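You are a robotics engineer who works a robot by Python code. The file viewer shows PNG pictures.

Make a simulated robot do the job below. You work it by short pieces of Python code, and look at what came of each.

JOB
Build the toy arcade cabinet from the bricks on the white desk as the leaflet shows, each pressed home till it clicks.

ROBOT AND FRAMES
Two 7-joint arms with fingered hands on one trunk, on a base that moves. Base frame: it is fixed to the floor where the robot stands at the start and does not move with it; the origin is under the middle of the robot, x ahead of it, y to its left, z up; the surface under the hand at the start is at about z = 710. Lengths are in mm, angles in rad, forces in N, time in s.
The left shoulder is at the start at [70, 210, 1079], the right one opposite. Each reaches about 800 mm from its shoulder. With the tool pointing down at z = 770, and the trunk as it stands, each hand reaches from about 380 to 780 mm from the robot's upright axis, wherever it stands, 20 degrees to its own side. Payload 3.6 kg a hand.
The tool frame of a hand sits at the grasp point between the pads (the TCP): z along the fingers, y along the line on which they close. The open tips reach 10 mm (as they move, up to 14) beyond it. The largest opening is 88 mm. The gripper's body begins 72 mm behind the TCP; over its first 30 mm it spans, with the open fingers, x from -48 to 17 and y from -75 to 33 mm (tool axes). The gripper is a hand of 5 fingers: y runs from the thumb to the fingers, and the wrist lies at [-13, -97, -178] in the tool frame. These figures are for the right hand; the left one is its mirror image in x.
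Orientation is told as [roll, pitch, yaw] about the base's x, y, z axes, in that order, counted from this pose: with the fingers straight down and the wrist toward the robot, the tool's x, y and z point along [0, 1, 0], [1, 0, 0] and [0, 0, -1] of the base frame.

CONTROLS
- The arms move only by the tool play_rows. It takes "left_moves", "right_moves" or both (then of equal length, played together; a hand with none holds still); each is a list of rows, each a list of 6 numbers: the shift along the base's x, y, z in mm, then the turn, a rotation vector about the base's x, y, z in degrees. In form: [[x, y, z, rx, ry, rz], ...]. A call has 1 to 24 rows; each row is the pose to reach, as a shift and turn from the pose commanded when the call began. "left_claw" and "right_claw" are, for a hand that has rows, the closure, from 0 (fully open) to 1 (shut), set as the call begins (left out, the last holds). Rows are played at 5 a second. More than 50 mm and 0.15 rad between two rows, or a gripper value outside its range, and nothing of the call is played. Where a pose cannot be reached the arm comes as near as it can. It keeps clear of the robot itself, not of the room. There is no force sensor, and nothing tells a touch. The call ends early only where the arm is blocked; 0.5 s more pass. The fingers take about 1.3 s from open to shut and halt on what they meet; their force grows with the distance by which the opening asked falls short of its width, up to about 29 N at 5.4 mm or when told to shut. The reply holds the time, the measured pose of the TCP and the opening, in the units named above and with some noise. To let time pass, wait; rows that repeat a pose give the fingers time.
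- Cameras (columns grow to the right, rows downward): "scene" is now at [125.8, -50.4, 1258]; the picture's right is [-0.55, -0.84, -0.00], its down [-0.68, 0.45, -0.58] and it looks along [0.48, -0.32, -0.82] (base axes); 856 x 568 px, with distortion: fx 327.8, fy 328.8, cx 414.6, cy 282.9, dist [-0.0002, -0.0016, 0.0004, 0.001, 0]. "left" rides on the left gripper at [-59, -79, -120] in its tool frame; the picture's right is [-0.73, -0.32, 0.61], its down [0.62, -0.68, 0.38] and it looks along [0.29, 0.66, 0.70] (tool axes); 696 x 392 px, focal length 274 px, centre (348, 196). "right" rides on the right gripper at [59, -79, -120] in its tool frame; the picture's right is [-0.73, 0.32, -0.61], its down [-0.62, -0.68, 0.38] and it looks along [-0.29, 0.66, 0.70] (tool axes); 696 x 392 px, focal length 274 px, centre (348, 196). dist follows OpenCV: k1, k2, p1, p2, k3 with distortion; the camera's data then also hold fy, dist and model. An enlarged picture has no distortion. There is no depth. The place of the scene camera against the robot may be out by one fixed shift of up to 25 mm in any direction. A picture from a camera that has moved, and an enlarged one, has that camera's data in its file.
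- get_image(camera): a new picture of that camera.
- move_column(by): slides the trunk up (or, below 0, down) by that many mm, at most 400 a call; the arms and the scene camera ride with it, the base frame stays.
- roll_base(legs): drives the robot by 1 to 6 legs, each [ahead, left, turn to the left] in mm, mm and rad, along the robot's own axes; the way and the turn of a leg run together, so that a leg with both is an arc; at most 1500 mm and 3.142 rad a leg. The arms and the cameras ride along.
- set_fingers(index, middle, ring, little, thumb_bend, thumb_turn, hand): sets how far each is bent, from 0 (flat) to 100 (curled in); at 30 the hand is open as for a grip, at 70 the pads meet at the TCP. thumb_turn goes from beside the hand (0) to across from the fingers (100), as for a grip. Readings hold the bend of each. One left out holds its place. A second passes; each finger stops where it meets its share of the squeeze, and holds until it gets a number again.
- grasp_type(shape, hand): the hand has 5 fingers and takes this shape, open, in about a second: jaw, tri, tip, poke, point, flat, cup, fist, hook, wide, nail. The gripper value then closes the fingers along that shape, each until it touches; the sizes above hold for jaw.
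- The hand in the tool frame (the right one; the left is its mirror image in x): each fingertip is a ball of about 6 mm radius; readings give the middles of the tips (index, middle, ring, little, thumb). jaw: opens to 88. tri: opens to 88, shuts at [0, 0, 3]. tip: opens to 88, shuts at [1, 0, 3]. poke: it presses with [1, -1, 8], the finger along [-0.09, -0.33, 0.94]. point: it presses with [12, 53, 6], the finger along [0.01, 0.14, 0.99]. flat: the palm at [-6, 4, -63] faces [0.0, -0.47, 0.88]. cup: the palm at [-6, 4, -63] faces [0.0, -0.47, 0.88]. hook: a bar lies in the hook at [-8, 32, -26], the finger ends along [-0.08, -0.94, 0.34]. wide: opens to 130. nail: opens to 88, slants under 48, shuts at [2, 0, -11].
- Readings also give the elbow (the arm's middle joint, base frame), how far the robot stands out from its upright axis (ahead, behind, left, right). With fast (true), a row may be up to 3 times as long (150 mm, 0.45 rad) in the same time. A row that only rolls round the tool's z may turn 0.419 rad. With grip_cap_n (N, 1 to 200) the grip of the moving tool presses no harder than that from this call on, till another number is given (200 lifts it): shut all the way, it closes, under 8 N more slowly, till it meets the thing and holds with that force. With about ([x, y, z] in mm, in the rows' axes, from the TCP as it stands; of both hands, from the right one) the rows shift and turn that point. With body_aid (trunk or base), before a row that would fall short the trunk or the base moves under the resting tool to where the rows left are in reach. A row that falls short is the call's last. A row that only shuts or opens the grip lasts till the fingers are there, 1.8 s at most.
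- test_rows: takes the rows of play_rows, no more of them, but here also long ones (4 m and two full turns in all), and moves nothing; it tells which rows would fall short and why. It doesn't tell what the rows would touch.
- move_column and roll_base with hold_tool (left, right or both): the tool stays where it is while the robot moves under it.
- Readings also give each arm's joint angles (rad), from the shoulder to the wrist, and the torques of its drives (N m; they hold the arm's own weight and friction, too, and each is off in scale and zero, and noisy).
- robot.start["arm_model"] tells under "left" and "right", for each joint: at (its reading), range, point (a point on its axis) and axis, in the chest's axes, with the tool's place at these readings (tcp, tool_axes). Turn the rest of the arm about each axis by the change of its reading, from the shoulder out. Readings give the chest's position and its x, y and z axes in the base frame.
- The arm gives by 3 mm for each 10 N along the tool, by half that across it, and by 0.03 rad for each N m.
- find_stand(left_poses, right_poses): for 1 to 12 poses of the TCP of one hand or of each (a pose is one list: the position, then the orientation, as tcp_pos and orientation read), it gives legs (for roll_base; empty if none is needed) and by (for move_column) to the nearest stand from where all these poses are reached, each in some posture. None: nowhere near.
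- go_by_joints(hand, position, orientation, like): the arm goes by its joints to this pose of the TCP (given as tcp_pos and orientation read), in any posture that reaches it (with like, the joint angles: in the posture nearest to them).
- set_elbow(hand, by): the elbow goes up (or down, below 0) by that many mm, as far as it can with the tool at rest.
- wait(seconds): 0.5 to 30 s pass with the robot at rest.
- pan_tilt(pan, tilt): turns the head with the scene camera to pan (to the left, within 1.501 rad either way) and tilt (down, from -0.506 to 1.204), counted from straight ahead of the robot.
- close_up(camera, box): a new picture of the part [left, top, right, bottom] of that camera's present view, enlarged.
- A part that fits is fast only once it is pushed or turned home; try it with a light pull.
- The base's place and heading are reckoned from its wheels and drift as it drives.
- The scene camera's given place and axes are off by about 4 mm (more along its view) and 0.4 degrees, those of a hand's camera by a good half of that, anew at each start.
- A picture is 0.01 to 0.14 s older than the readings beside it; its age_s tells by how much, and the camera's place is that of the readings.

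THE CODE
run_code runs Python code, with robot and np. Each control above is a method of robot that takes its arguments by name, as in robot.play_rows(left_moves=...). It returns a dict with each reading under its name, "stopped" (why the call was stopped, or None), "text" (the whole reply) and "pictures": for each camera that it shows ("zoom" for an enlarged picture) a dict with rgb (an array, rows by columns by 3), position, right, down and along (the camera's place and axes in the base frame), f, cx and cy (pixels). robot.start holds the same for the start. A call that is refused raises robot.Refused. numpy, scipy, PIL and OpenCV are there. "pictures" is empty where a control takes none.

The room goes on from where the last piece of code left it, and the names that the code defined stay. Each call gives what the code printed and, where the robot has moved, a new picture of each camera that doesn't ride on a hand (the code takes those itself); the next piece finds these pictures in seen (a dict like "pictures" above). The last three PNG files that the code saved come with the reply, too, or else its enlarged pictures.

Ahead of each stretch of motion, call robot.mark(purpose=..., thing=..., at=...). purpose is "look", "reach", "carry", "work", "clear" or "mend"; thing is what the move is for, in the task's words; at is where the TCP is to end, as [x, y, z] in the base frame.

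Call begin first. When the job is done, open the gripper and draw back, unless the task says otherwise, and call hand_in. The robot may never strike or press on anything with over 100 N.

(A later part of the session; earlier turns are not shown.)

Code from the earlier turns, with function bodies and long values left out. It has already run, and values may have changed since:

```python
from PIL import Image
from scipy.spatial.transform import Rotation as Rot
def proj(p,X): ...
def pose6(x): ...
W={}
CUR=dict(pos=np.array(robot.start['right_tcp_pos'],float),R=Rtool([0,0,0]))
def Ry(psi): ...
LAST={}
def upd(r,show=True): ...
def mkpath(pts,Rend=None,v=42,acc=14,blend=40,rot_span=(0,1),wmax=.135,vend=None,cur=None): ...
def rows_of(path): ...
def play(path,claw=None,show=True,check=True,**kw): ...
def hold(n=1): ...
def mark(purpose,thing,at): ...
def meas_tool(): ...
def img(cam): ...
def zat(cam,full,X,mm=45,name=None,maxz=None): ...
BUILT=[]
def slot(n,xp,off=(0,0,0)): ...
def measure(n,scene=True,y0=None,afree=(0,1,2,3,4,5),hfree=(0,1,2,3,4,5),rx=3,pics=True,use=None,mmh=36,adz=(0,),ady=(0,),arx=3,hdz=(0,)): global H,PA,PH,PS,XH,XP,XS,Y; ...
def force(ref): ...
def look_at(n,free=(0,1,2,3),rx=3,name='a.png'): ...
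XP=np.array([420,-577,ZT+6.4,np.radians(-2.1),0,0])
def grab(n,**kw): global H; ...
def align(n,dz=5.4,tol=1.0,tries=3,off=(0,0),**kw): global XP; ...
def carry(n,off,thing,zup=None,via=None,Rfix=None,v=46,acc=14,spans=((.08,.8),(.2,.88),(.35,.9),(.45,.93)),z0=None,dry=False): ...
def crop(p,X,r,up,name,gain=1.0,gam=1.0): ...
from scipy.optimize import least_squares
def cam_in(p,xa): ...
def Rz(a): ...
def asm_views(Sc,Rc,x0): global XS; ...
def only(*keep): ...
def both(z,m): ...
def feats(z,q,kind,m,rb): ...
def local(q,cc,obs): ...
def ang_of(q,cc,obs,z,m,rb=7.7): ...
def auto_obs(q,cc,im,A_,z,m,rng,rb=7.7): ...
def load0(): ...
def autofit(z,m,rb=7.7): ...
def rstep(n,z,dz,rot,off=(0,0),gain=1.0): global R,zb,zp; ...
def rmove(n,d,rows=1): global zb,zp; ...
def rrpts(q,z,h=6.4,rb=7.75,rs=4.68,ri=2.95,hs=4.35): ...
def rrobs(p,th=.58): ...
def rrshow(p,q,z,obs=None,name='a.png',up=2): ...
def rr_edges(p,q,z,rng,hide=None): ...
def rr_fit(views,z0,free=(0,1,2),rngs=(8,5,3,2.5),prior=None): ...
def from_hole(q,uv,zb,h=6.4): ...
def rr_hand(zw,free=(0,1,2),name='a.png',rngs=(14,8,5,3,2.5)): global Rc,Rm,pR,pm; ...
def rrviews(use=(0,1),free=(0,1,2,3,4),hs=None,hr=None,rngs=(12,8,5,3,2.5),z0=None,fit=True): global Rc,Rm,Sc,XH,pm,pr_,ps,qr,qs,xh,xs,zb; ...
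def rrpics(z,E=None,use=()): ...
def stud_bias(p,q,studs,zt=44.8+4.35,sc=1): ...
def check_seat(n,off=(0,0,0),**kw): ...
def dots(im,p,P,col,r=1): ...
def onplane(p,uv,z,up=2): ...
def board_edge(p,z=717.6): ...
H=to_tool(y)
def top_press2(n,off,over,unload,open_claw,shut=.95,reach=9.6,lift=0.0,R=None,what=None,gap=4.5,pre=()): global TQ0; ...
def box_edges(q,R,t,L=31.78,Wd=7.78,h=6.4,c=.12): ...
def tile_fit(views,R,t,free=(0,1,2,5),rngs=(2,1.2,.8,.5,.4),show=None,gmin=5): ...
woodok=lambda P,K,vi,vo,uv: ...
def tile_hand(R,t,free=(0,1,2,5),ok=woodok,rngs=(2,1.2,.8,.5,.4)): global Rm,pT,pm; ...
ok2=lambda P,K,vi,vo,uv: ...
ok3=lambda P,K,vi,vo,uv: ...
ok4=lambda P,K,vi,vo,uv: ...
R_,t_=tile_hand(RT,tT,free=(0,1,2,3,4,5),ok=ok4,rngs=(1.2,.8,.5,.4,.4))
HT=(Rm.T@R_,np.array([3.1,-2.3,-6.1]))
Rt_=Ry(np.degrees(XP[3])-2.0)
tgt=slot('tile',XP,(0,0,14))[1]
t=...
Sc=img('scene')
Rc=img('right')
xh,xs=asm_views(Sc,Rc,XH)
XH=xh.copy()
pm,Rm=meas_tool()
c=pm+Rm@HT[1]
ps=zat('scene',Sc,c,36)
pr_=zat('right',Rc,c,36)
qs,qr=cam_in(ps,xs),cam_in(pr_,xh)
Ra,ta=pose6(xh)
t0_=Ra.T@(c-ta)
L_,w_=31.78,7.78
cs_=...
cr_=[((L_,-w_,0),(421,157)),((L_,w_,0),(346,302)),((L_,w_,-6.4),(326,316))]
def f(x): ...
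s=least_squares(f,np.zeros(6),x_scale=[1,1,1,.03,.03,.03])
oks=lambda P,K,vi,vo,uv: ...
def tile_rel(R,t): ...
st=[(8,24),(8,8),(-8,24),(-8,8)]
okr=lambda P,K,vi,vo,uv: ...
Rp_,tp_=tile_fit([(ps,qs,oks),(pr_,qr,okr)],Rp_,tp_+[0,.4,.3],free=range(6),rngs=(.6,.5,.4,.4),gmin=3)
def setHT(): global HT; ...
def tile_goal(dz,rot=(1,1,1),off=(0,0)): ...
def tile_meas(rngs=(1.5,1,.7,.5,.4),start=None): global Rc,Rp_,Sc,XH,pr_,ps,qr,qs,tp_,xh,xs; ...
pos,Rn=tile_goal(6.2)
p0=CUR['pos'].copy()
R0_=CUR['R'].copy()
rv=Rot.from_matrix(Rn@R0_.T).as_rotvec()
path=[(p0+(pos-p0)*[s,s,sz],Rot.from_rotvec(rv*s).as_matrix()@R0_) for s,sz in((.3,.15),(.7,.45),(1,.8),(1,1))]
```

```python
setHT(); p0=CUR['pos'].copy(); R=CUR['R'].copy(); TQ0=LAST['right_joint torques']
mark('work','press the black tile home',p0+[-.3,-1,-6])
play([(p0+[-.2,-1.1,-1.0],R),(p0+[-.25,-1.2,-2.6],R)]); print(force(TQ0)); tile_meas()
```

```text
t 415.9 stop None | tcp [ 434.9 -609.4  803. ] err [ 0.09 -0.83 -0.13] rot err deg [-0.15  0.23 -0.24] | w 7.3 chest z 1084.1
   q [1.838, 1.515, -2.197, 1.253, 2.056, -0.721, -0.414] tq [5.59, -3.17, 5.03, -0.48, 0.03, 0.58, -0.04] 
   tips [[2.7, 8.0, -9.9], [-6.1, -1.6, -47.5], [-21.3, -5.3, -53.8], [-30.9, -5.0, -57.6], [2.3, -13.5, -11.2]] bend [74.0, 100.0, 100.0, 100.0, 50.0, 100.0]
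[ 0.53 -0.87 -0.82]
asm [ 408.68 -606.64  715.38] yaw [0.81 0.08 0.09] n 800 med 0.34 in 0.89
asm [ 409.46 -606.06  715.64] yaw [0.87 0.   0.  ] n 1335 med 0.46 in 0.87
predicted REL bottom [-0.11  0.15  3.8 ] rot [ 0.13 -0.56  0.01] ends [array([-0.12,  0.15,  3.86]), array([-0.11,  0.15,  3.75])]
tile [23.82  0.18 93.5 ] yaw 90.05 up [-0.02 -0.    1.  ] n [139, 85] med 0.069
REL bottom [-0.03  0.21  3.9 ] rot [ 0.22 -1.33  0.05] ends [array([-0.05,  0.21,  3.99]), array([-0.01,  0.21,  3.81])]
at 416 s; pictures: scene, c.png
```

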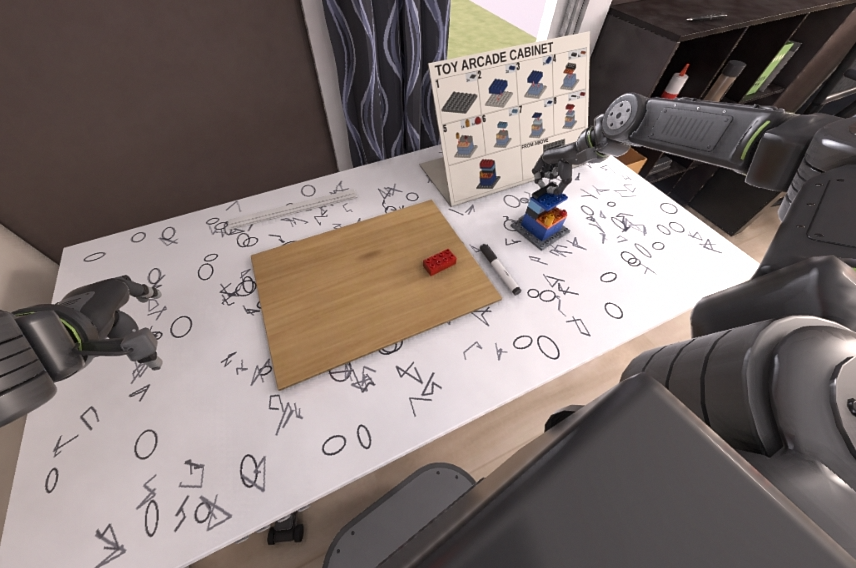

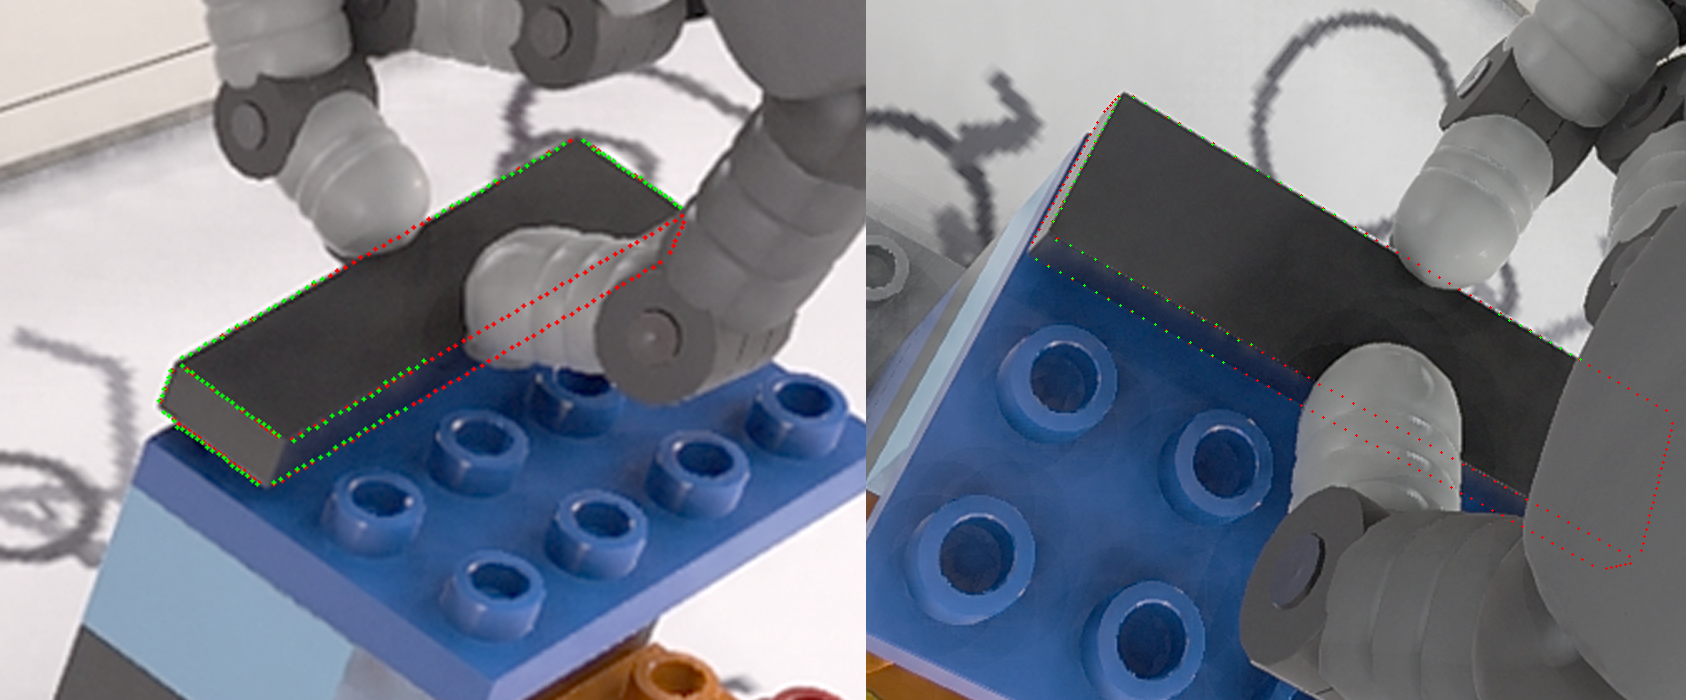

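```python
setHT(); p0=CUR['pos'].copy()
play([(p0+[0,0,-1.5],R),(p0+[0,0,-3.2],R)]); print(force(TQ0)); tile_meas()
```

```text
t 416.5 stop None | tcp [ 436.  -607.7  803. ] err [1.19 0.87 3.07] rot err deg [-0.04  0.16 -0.48] | w 7.8 chest z 1084.5
   q [1.833, 1.513, -2.199, 1.253, 2.061, -0.714, -0.417] tq [3.74, -2.78, 3.01, 0.14, -0.03, -0.17, -0.07] 
   tips [[2.7, 8.0, -9.9], [-6.1, -1.6, -47.5], [-21.3, -5.3, -53.8], [-30.9, -5.0, -57.6], [2.3, -13.5, -11.2]] bend [74.0, 100.0, 100.0, 100.0, 50.0, 100.0]
[-0.84  0.67 -4.93]
asm [ 409.82 -604.68  716.03] yaw [0.62 0.24 0.13] n 815 med 0.36 in 0.87
asm [ 409.61 -606.21  715.59] yaw [0.84 0.   0.  ] n 1325 med 0.46 in 0.88
predicted REL bottom [-0.13  0.28  3.27] rot [ 0.17 -1.44 -0.  ] ends [array([-0.13,  0.28,  3.35]), array([-0.13,  0.28,  3.2 ])]
tile [23.67  0.21 93.09] yaw 89.99 up [-0.04 -0.    1.  ] n [140, 84] med 0.067
REL bottom [-0.09  0.22  3.5 ] rot [ 0.08 -2.12 -0.01] ends [array([-0.09,  0.22,  3.53]), array([-0.1 ,  0.22,  3.46])]
at 417 s; pictures: scene, c.png
```

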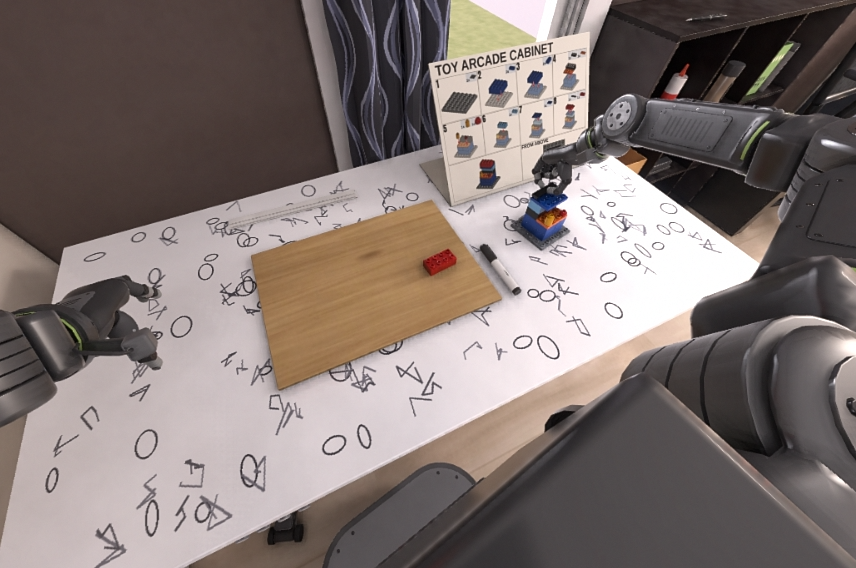

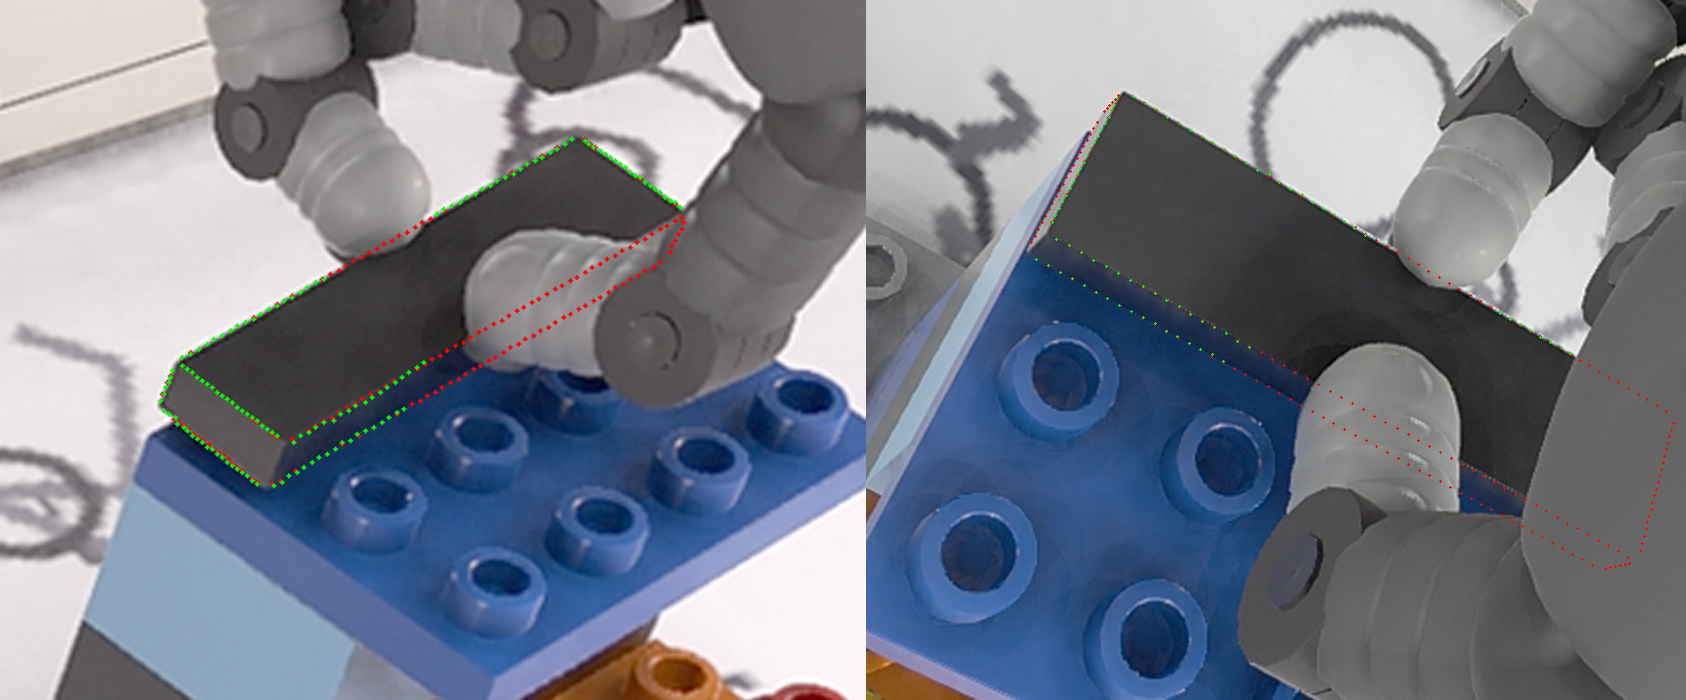

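```python
setHT(); p0=CUR['pos'].copy()
play([(p0+[0,0,-2.5],R),(p0+[0,0,-5],R),(p0+[0,0,-6.5],R)]); print(force(TQ0)); tile_meas(rngs=(2.5,1.5,1,.7,.5,.4))
```

```text
t 417.4 stop None | tcp [ 435.4 -608.4  799.6] err [0.59 0.17 6.17] rot err deg [-0.04  0.16 -0.48] | w 9.2 chest z 1084.5
   q [1.819, 1.506, -2.201, 1.244, 2.08, -0.702, -0.429] tq [2.04, -2.34, 1.28, 0.42, -0.13, -0.66, -0.09] 
   tips [[2.1, 8.7, -10.8], [-6.1, -1.6, -47.5], [-21.3, -5.3, -53.8], [-30.9, -5.0, -57.6], [2.3, -13.5, -11.2]] bend [74.0, 100.0, 100.0, 100.0, 50.0, 100.0]
[-1.64  1.21 -8.87]
asm [ 409.   -605.45  716.07] yaw [0.66 0.22 0.2 ] n 783 med 0.36 in 0.87
asm [ 409.37 -605.92  715.74] yaw [0.87 0.   0.  ] n 1316 med 0.47 in 0.86
predicted REL bottom [0.03 0.24 0.09] rot [ 0.1  -2.2  -0.04] ends [array([0.04, 0.24, 0.13]), array([0.01, 0.24, 0.05])]
tile [23.6   0.21 90.39] yaw 90.1 up [-0.07 -0.    1.  ] n [133, 84] med 0.03
REL bottom [0.06 0.21 0.8 ] rot [ 0.06 -4.14  0.1 ] ends [array([0.02, 0.21, 0.83]), array([0.1 , 0.21, 0.78])]
at 417 s; pictures: scene, c.png
```

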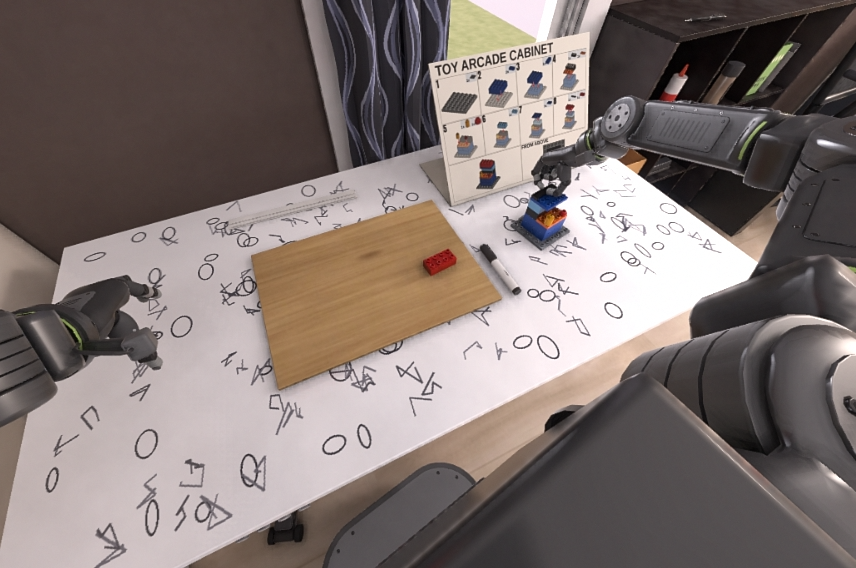

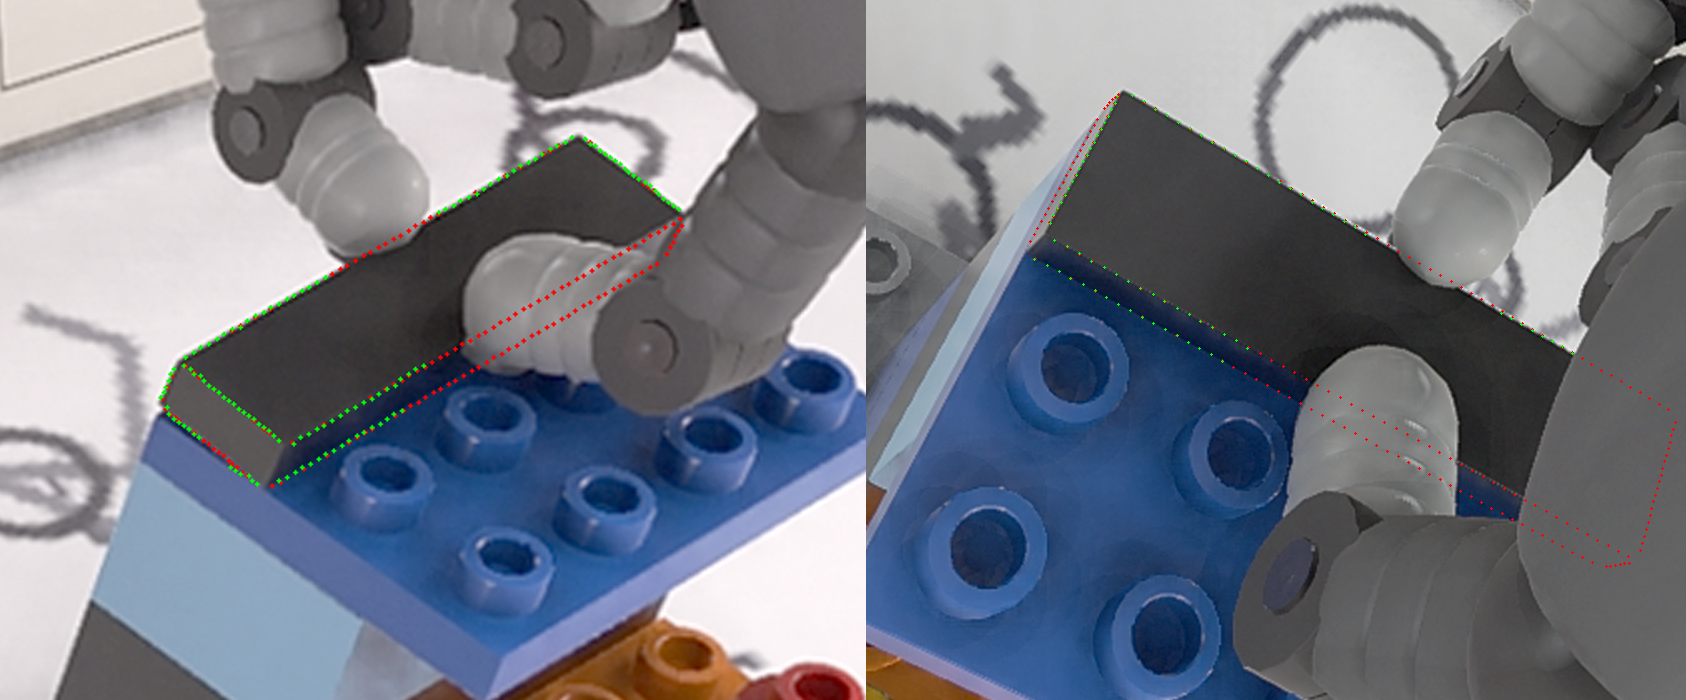

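```python
setHT(); p0=CUR['pos'].copy()
play([(p0+[.2,0,-2.2],R),(p0+[.4,0,-4.5],R)]); print(force(TQ0)); tile_meas(rngs=(1,.7,.5,.4),start=(Rz(np.pi/2),np.array([24,0,89.8])))
```

```text
t 418.1 stop None | tcp [ 435.9 -608.6  797.9] err [ 0.69 -0.03  8.97] rot err deg [-0.28  0.01 -0.46] | w 10.5 chest z 1085.2
   q [1.806, 1.499, -2.203, 1.237, 2.094, -0.693, -0.438] tq [-0.1, -3.14, -0.72, 1.56, -0.08, -1.11, -0.08] 
   tips [[2.1, 8.7, -10.8], [-6.1, -1.6, -47.5], [-21.3, -5.3, -53.8], [-30.9, -5.0, -57.6], [4.0, -13.7, -12.0]] bend [74.0, 100.0, 100.0, 100.0, 50.0, 100.0]
[  0.31   3.04 -15.94]
asm [ 409.55 -606.31  715.48] yaw [0.78 0.01 0.18] n 789 med 0.36 in 0.89
asm [ 409.35 -605.95  715.62] yaw [0.9 0.  0. ] n 1333 med 0.47 in 0.85
predicted REL bottom [0.  0.  0.2] rot [0. 0. 0.] ends [array([0. , 0. , 0.2]), array([-0. ,  0. ,  0.2])]
tile [23.95  0.25 89.89] yaw 90.2 up [-0.01 -0.    1.  ] n [139, 84] med 0.031
REL bottom [-0.01  0.27  0.29] rot [ 0.12 -0.43  0.2 ] ends [array([-0.09,  0.27,  0.35]), array([0.08, 0.27, 0.24])]
at 418 s; pictures: scene, c.png
```

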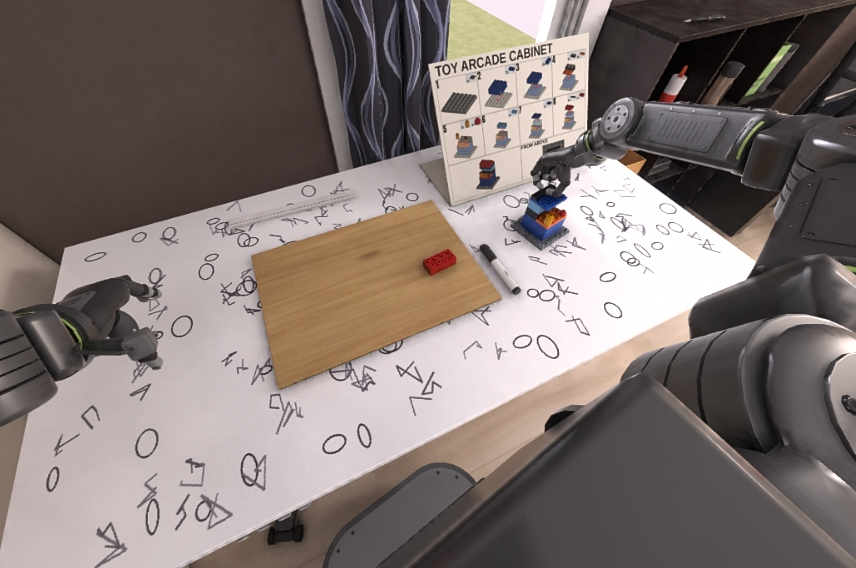

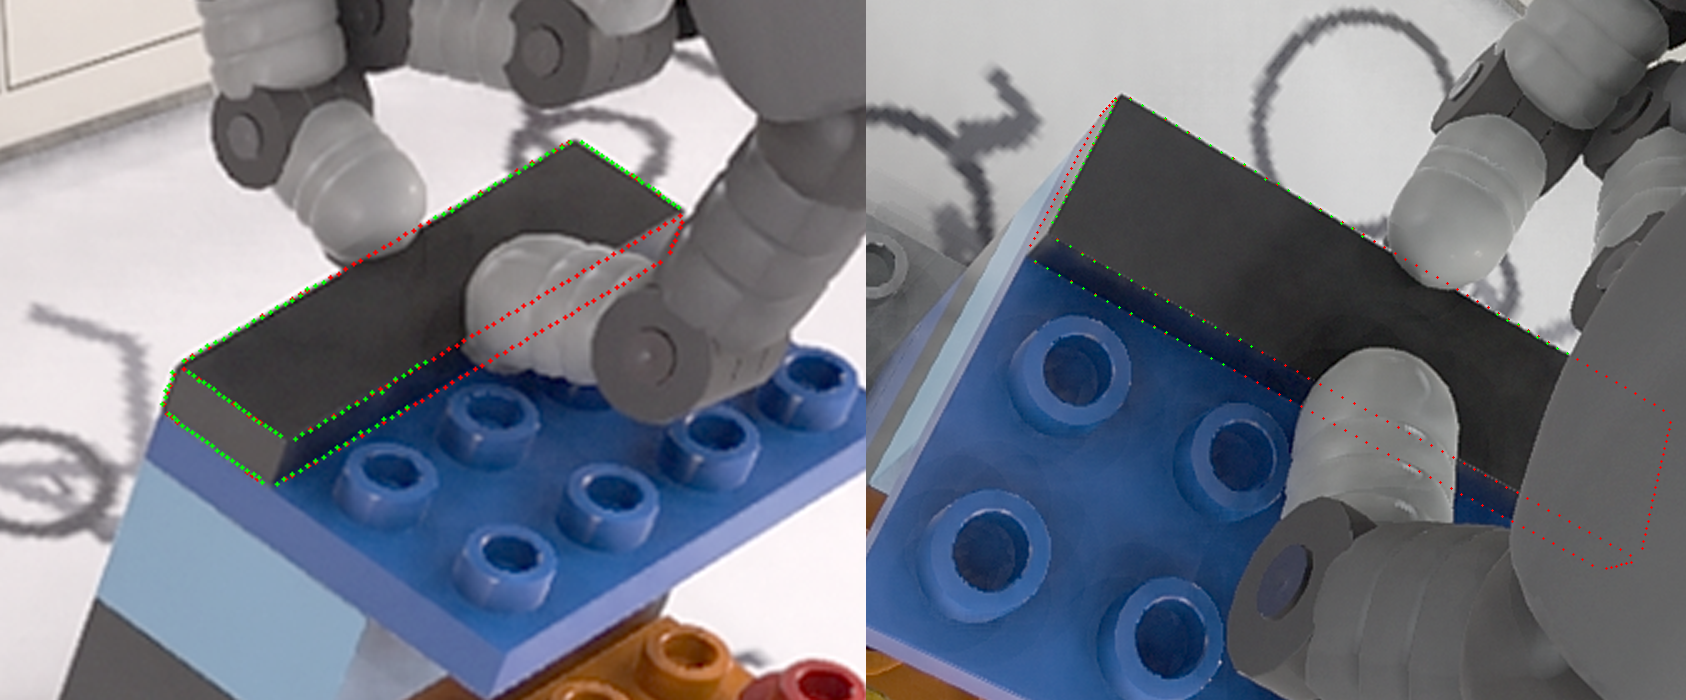

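```python
Sc=img('scene'); Ra,ta=pose6(xs); X=ta+Ra@np.array([20,28,80]); pz=zat('scene',Sc,X,14)
cc=crop(pz,X,130,5,'a.png',1.5,.7); only('a.png')
```

```text
at 418 s; pictures: a.png
```

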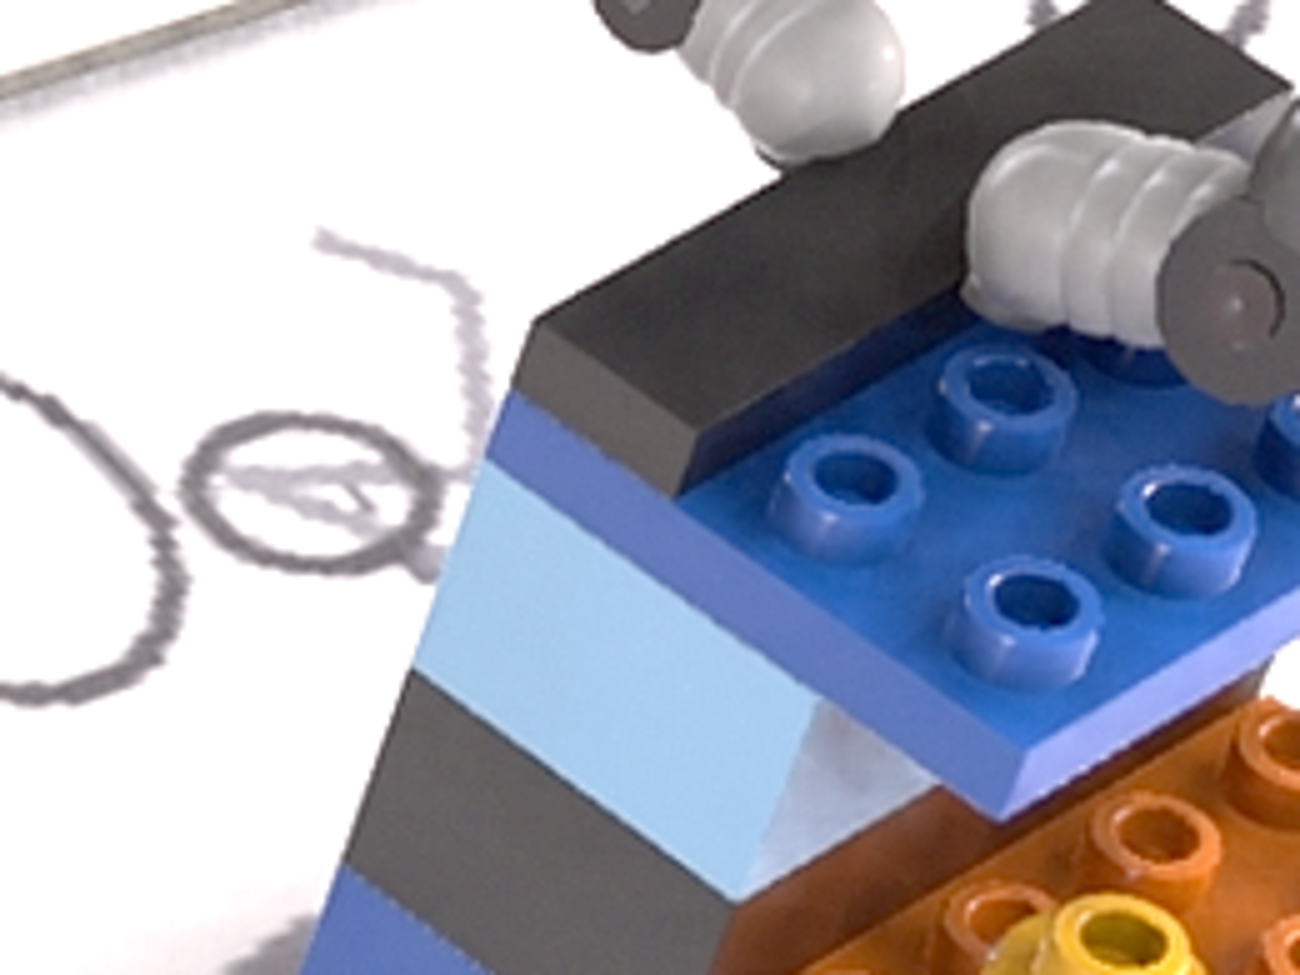

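```python
BUILT.append('tile'); XP[:2]=[409.4,-606.0]; XP[3]=np.radians(.85)
W['red'][1][:]=[455.0,-346.0,736.6,np.radians(-94.15),0,0]
p0=CUR['pos'].copy(); R=CUR['R'].copy(); c={'pos':p0+[0,0,8.8],'R':R}
x=W['red'][1]; psi=np.degrees(x[3])+90; g=np.array([x[0],x[1],x[2]+30])+Ry(psi)@np.array([1.0,0,0])
path=mkpath([[p0[0],p0[1],846],[g[0],g[1],805],g],Ry(psi),rot_span=(.15,.8),vend=7,v=44,blend=28,cur=c)
t=robot.test_rows(right_moves=rows_of((path+[(g-[0,0,33],Ry(psi))])[:24]))['text']; print(len(path),t[:100],[tuple(int(v) for v in p) for p,_ in path[:6]]); assert 'every row' in t
mark('clear','the black tile',p0+[0,0,55])
play([(p0+[0,0,4.5],R),(c['pos'],R)],show=False)
play(hold(1),claw=.78,grip_cap_n=200,show=False)
mark('reach','the red brick',g-[0,0,33])
play(path)
r=robot.grasp_type(shape='tri',hand='right'); upd(r)
y=look_at('red',name='a.png'); print(y)
Sc=img('scene'); Image.fromarray(zat('scene',Sc,XP[:3]+[0,0,50],70)['rgb']).save('b.png')
```

```text
12 every row is in reach
right fingertips at the last pose, as now bent (base frame): [[463.0, -342.0,  [(435, -608, 807), (435, -606, 830), (437, -575, 840), (440, -532, 834), (444, -490, 827), (447, -447, 820)]
t 423.4 stop None | tcp [ 455.5 -344.9  766.8] err [0.43 0.1  0.2 ] rot err deg [ 0.08  0.28 -0.09] | w 20.6 chest z 1087.5
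   q [1.602, 1.323, -2.101, 2.066, 0.642, -0.794, 1.25] tq [7.3, -0.02, 5.32, 1.08, -0.32, 0.29, 0.01] 
   tips [[2.4, 16.0, -11.0], [-7.1, -2.9, -40.9], [-21.6, -6.4, -47.0], [-31.0, -7.2, -52.3], [1.8, -16.9, -11.7]] bend [71.0, 93.0, 95.0, 96.0, 50.0, 100.0]
t 424.3 stop None | tcp [ 455.6 -344.6  767.2] err [0.53 0.4  0.6 ] rot err deg [ 0.08  0.28 -0.09] | w 81.2 chest z 1087.5
   q [1.602, 1.323, -2.101, 2.066, 0.642, -0.796, 1.25] tq [7.63, 0.02, 4.99, 1.08, -0.31, 0.28, 0.05] 
   tips [[7.4, 49.4, 3.0], [-8.4, 46.5, 3.1], [-21.6, -6.4, -47.0], [-31.0, -7.2, -52.3], [0.8, -48.4, 1.7]] bend [31.0, 34.0, 95.0, 96.0, 33.0, 98.0]
held [ 455.12 -345.61  737.97] [-94.35   0.     0.  ] [(271, 0.34, 0.89)]
in tool [-1.07 -0.26 29.23] rot [-0.29 -0.06  0.11] vs map [0.12 0.39 1.37]
[ 455.12 -345.61  737.97   -1.65    0.      0.  ]
at 426 s; pictures: scene, a.png, b.png
```

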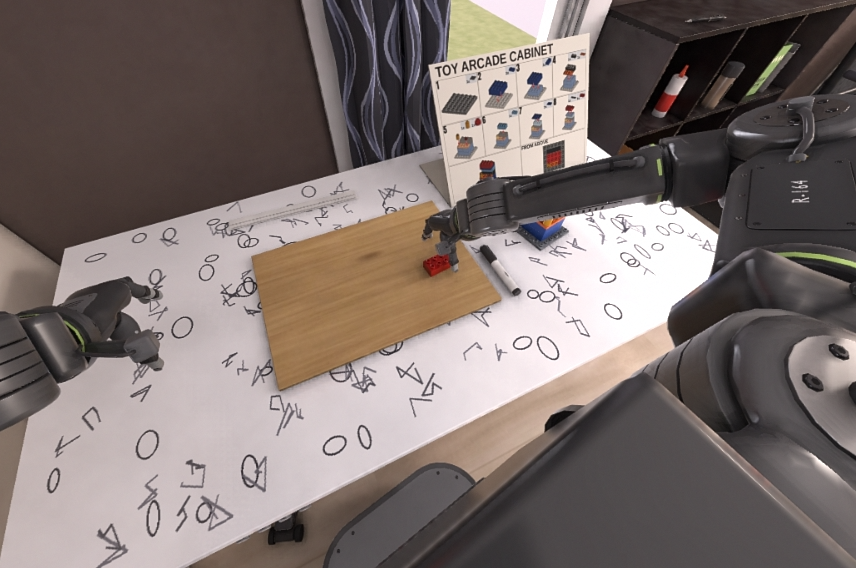

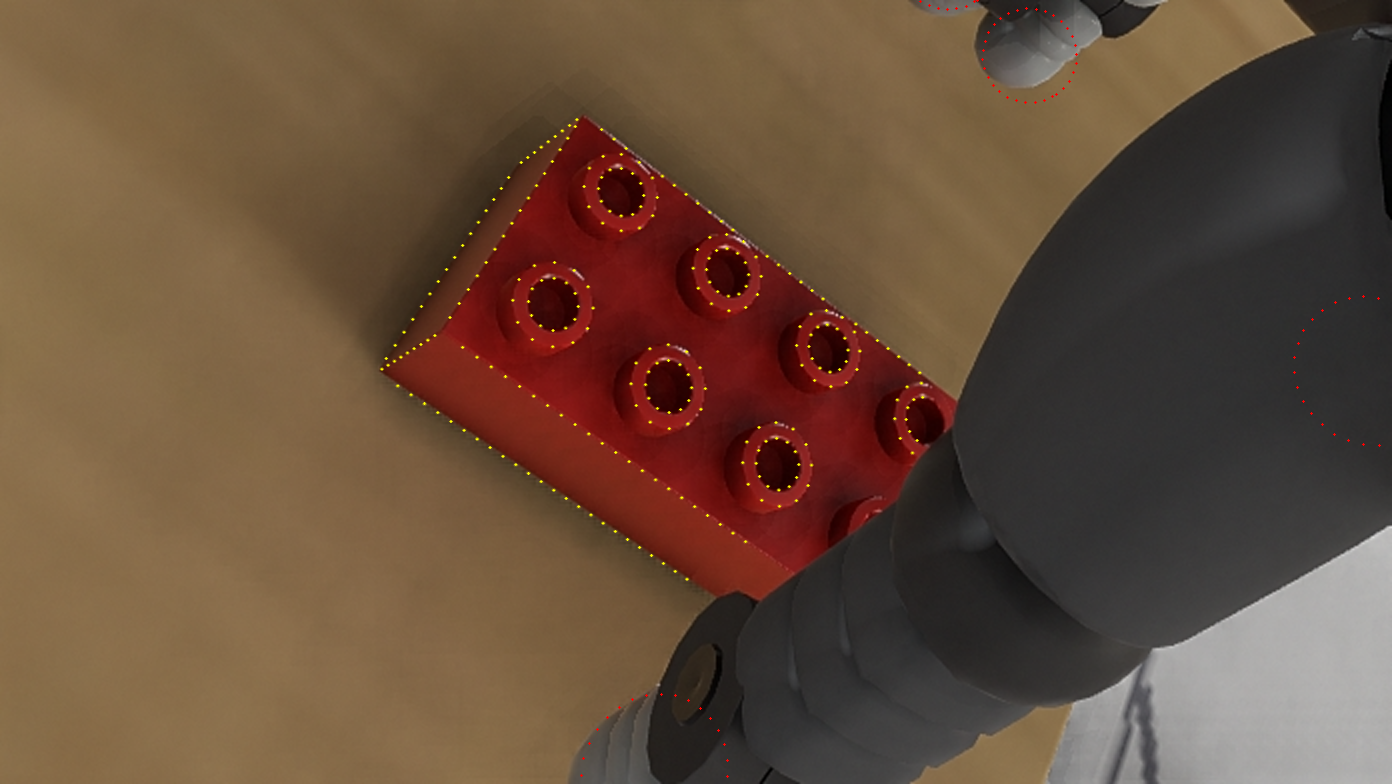

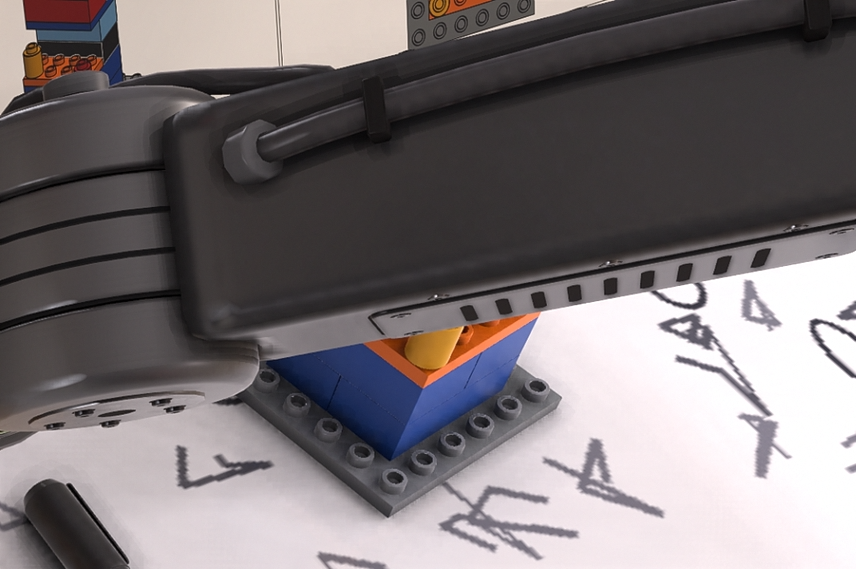

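```python
W['red'][1][:]=y
p0=CUR['pos'].copy(); R=CUR['R'].copy(); d=np.array([0,-.5,-32.0])
play([(p0+d*s,R) for s in (.15,.42,.72,.92,1)],claw=.47)
y=grab('red',grip_cap_n=20); print(H[1])
XH=XP.copy()
if -4.6<H[1][2]<-1.0:
    carry('red',(0,0,10),'the red brick',zup=852,z0=825,v=42,acc=12); measure('red')
```

```text
t 429.2 stop None | tcp [ 454.3 -345.   735.8] err [-0.77  0.5   1.2 ] rot err deg [0.02 0.34 0.08] | w 45.6 chest z 1087.5
   q [1.508, 1.279, -2.101, 2.011, 0.536, -0.745, 1.34] tq [7.36, 0.14, 4.88, 1.3, -0.33, 0.15, 0.08] 
   tips [[7.0, 29.3, 2.4], [-6.7, 29.6, 3.2], [-20.7, -5.8, -45.9], [-31.8, -6.7, -51.1], [0.7, -30.0, 2.1]] bend [49.0, 49.0, 95.0, 96.0, 50.0, 100.0]
t 431.1 stop None | tcp [ 454.3 -344.9  736. ] err [-0.77  0.6   1.4 ] rot err deg [ 0.02  0.23 -0.15] | w 22.7 chest z 1087.5
   q [1.51, 1.279, -2.101, 2.012, 0.538, -0.745, 1.34] tq [7.65, 0.6, 4.9, 1.02, -0.29, 0.27, 0.05] 
   tips [[7.1, 17.6, 3.6], [-7.3, 17.8, 2.9], [-21.6, -5.9, -51.1], [-29.7, -5.5, -56.4], [-0.1, -20.1, 2.1]] bend [59.0, 59.0, 99.0, 100.0, 57.0, 100.0]
held [ 453.52 -346.13  738.23] [-92.91  -0.3    0.05] [(183, 0.31, 0.89)]
in tool [-1.28 -0.69 -2.22] rot [-0.2  -0.31 -1.39] vs map [-1.6  -0.52  0.26]
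[-1.28 -0.69 -2.22]
[ 410.1  -604.71  825.61] [ 0.31  0.2  -0.54]
(0.08, 0.8) 14 every row is in reach
right fingertips at the last pose, as now bent (base frame): [[428.0, -598.0, 822.0], [428.0, -612.0, 822.0], [404.0, -626.0, 87
t 434.5 stop None | tcp [ 411.  -604.5  826.6] err [0.9  0.21 0.99] rot err deg [ 0.04  0.14 -0.49] | w 22.4 chest z 1081.1
   q [1.717, 1.691, -1.937, 1.496, 1.756, -0.728, -0.297] tq [4.47, -2.08, 5.99, 0.34, 0.04, 0.67, 0.05] 
   tips [[7.1, 17.6, 3.6], [-7.3, 17.8, 2.9], [-21.1, -4.3, -54.7], [-30.6, -4.1, -59.2], [1.8, -20.0, 1.8]] bend [59.0, 60.0, 100.0, 100.0, 57.0, 100.0]
held [ 409.99 -605.21  828.84] [-91.52  -0.78   0.51] [(180, 0.25, 0.92)]
asm [ 411.96 -607.11  716.63] yaw [0.48 0.07 0.09] n 1245 med 0.34 in 0.92
hand only: REL red top [-2.14  2.06  9.81] bottom [-2.29  1.78  9.81] rot [-0.85  0.41 -2.  ]
asm [ 411.96 -606.29  715.48] yaw [0.72 0.07 0.09] n 1161 med 0.44 in 0.89
held [ 409.7  -605.08  829.26] [-91.53  -0.68   0.69] [(181, 0.36, 0.92), (272, 0.27, 0.94)]
both:      REL red top [-2.43  2.19 10.22] bottom [-2.63  1.94 10.23] rot [-0.75  0.59 -2.02]
in hand [-0.59 -1.31 -2.65] asm moved [ 2.56 -1.11  1.2 ] -0.37
at 435 s; pictures: scene, c.png, b.png, a.png
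```

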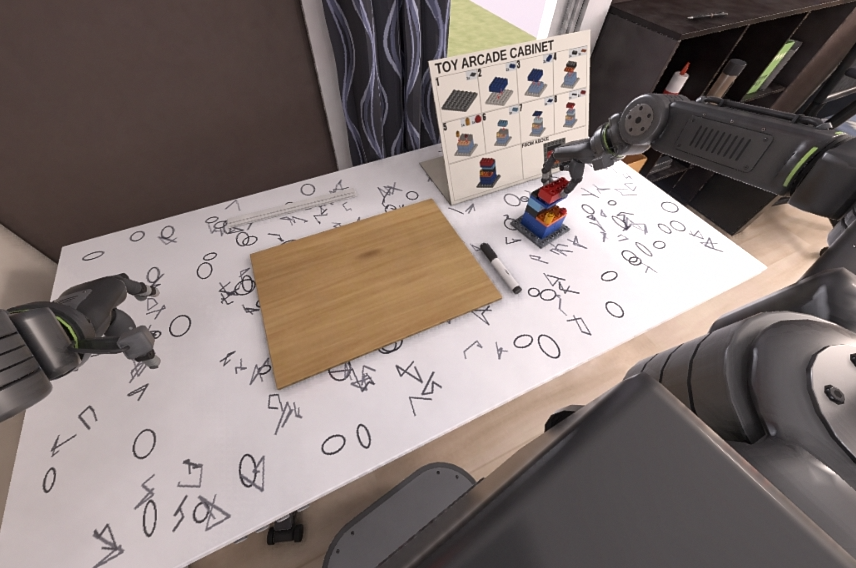

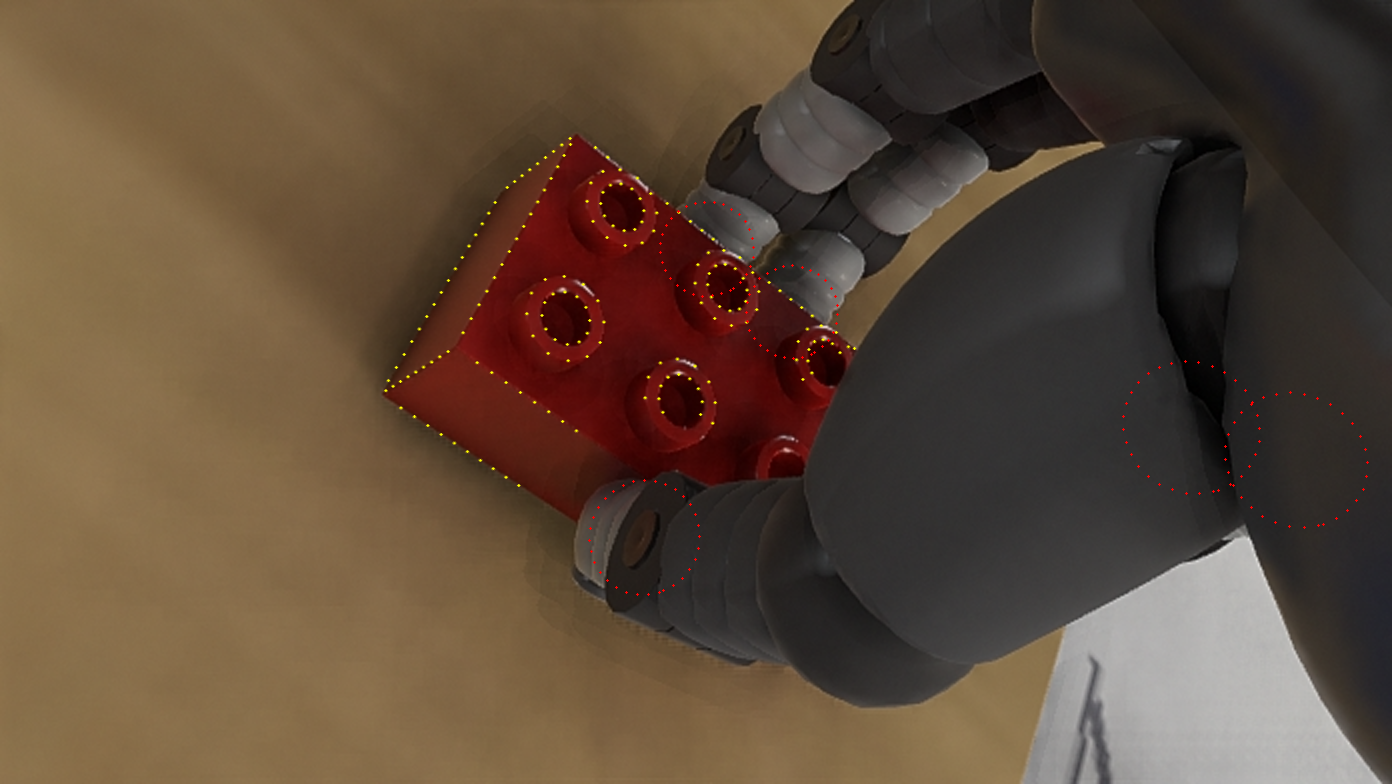

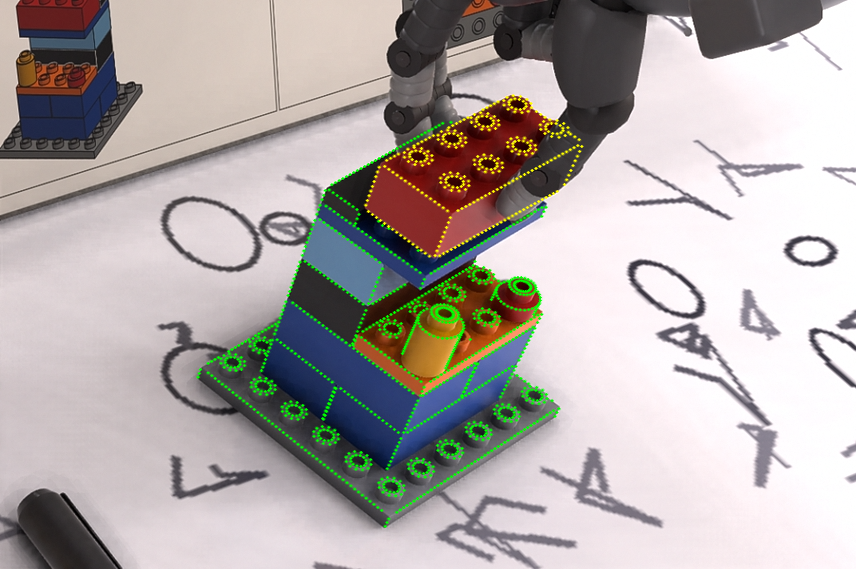

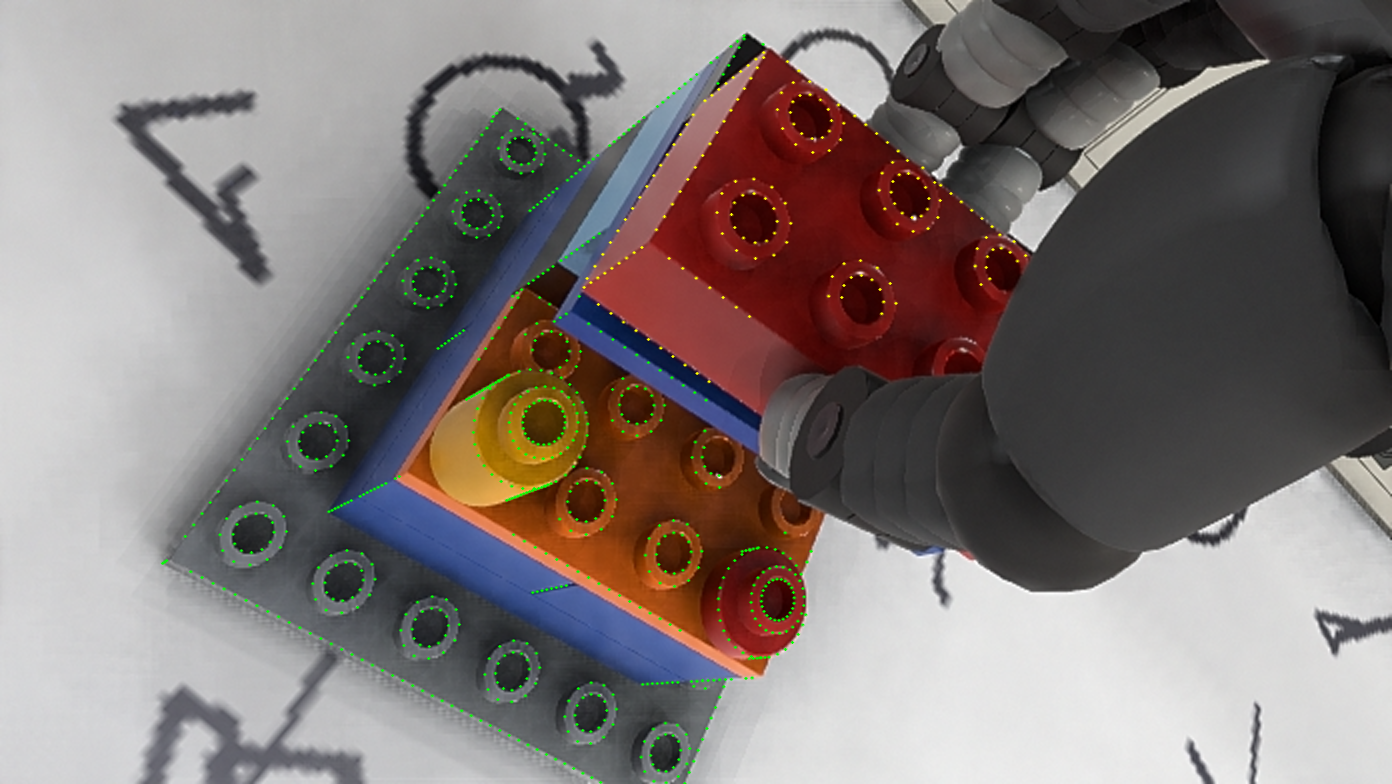

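```python
ok=align('red',dz=5.4,tol=.6,tries=2,off=(-.4,0)); print(ok)
```

```text
move [ 2.05 -2.08 -4.81]
held [ 411.87 -606.38  821.91] [-89.14   0.77   0.53] [(181, 0.23, 0.91)]
asm [ 411.9  -605.05  714.86] yaw [0.61 0.22 0.14] n 1277 med 0.32 in 0.93
hand only: REL red top [-0.29 -0.92  4.65] bottom [-0.42 -0.73  4.65] rot [0.55 0.39 0.25]
asm [ 412.2  -606.53  715.17] yaw [0.75 0.22 0.14] n 1143 med 0.43 in 0.89
held [ 411.7  -606.32  822.16] [-89.17   0.7    0.59] [(180, 0.27, 0.91), (270, 0.27, 0.95)]
both:      REL red top [-0.46 -0.85  4.9 ] bottom [-0.61 -0.69  4.91] rot [0.49 0.45 0.23]
in hand [-0.95 -1.22 -2.38] asm moved [-0.06  2.06 -0.57] 0.13
move [0.21 0.69 0.5 ]
held [ 410.77 -606.37  822.83] [-89.12   0.7    0.52] [(181, 0.25, 0.88)]
asm [ 411.02 -605.96  715.36] yaw [0.6  0.21 0.11] n 1265 med 0.34 in 0.91
hand only: REL red top [-0.46 -0.    5.08] bottom [-0.59  0.16  5.08] rot [0.49 0.4  0.29]
asm [ 411.89 -606.08  715.62] yaw [0.75 0.21 0.11] n 1147 med 0.42 in 0.89
held [ 410.61 -606.32  823.04] [-89.16   0.65   0.65] [(181, 0.27, 0.87), (274, 0.3, 0.94)]
both:      REL red top [-0.62  0.05  5.28] bottom [-0.8   0.2   5.28] rot [0.45 0.54 0.24]
in hand [-0.96 -1.22 -2.35] asm moved [-0.88 -0.91 -0.07] -0.01
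True
at 436 s; pictures: scene, a.png
```

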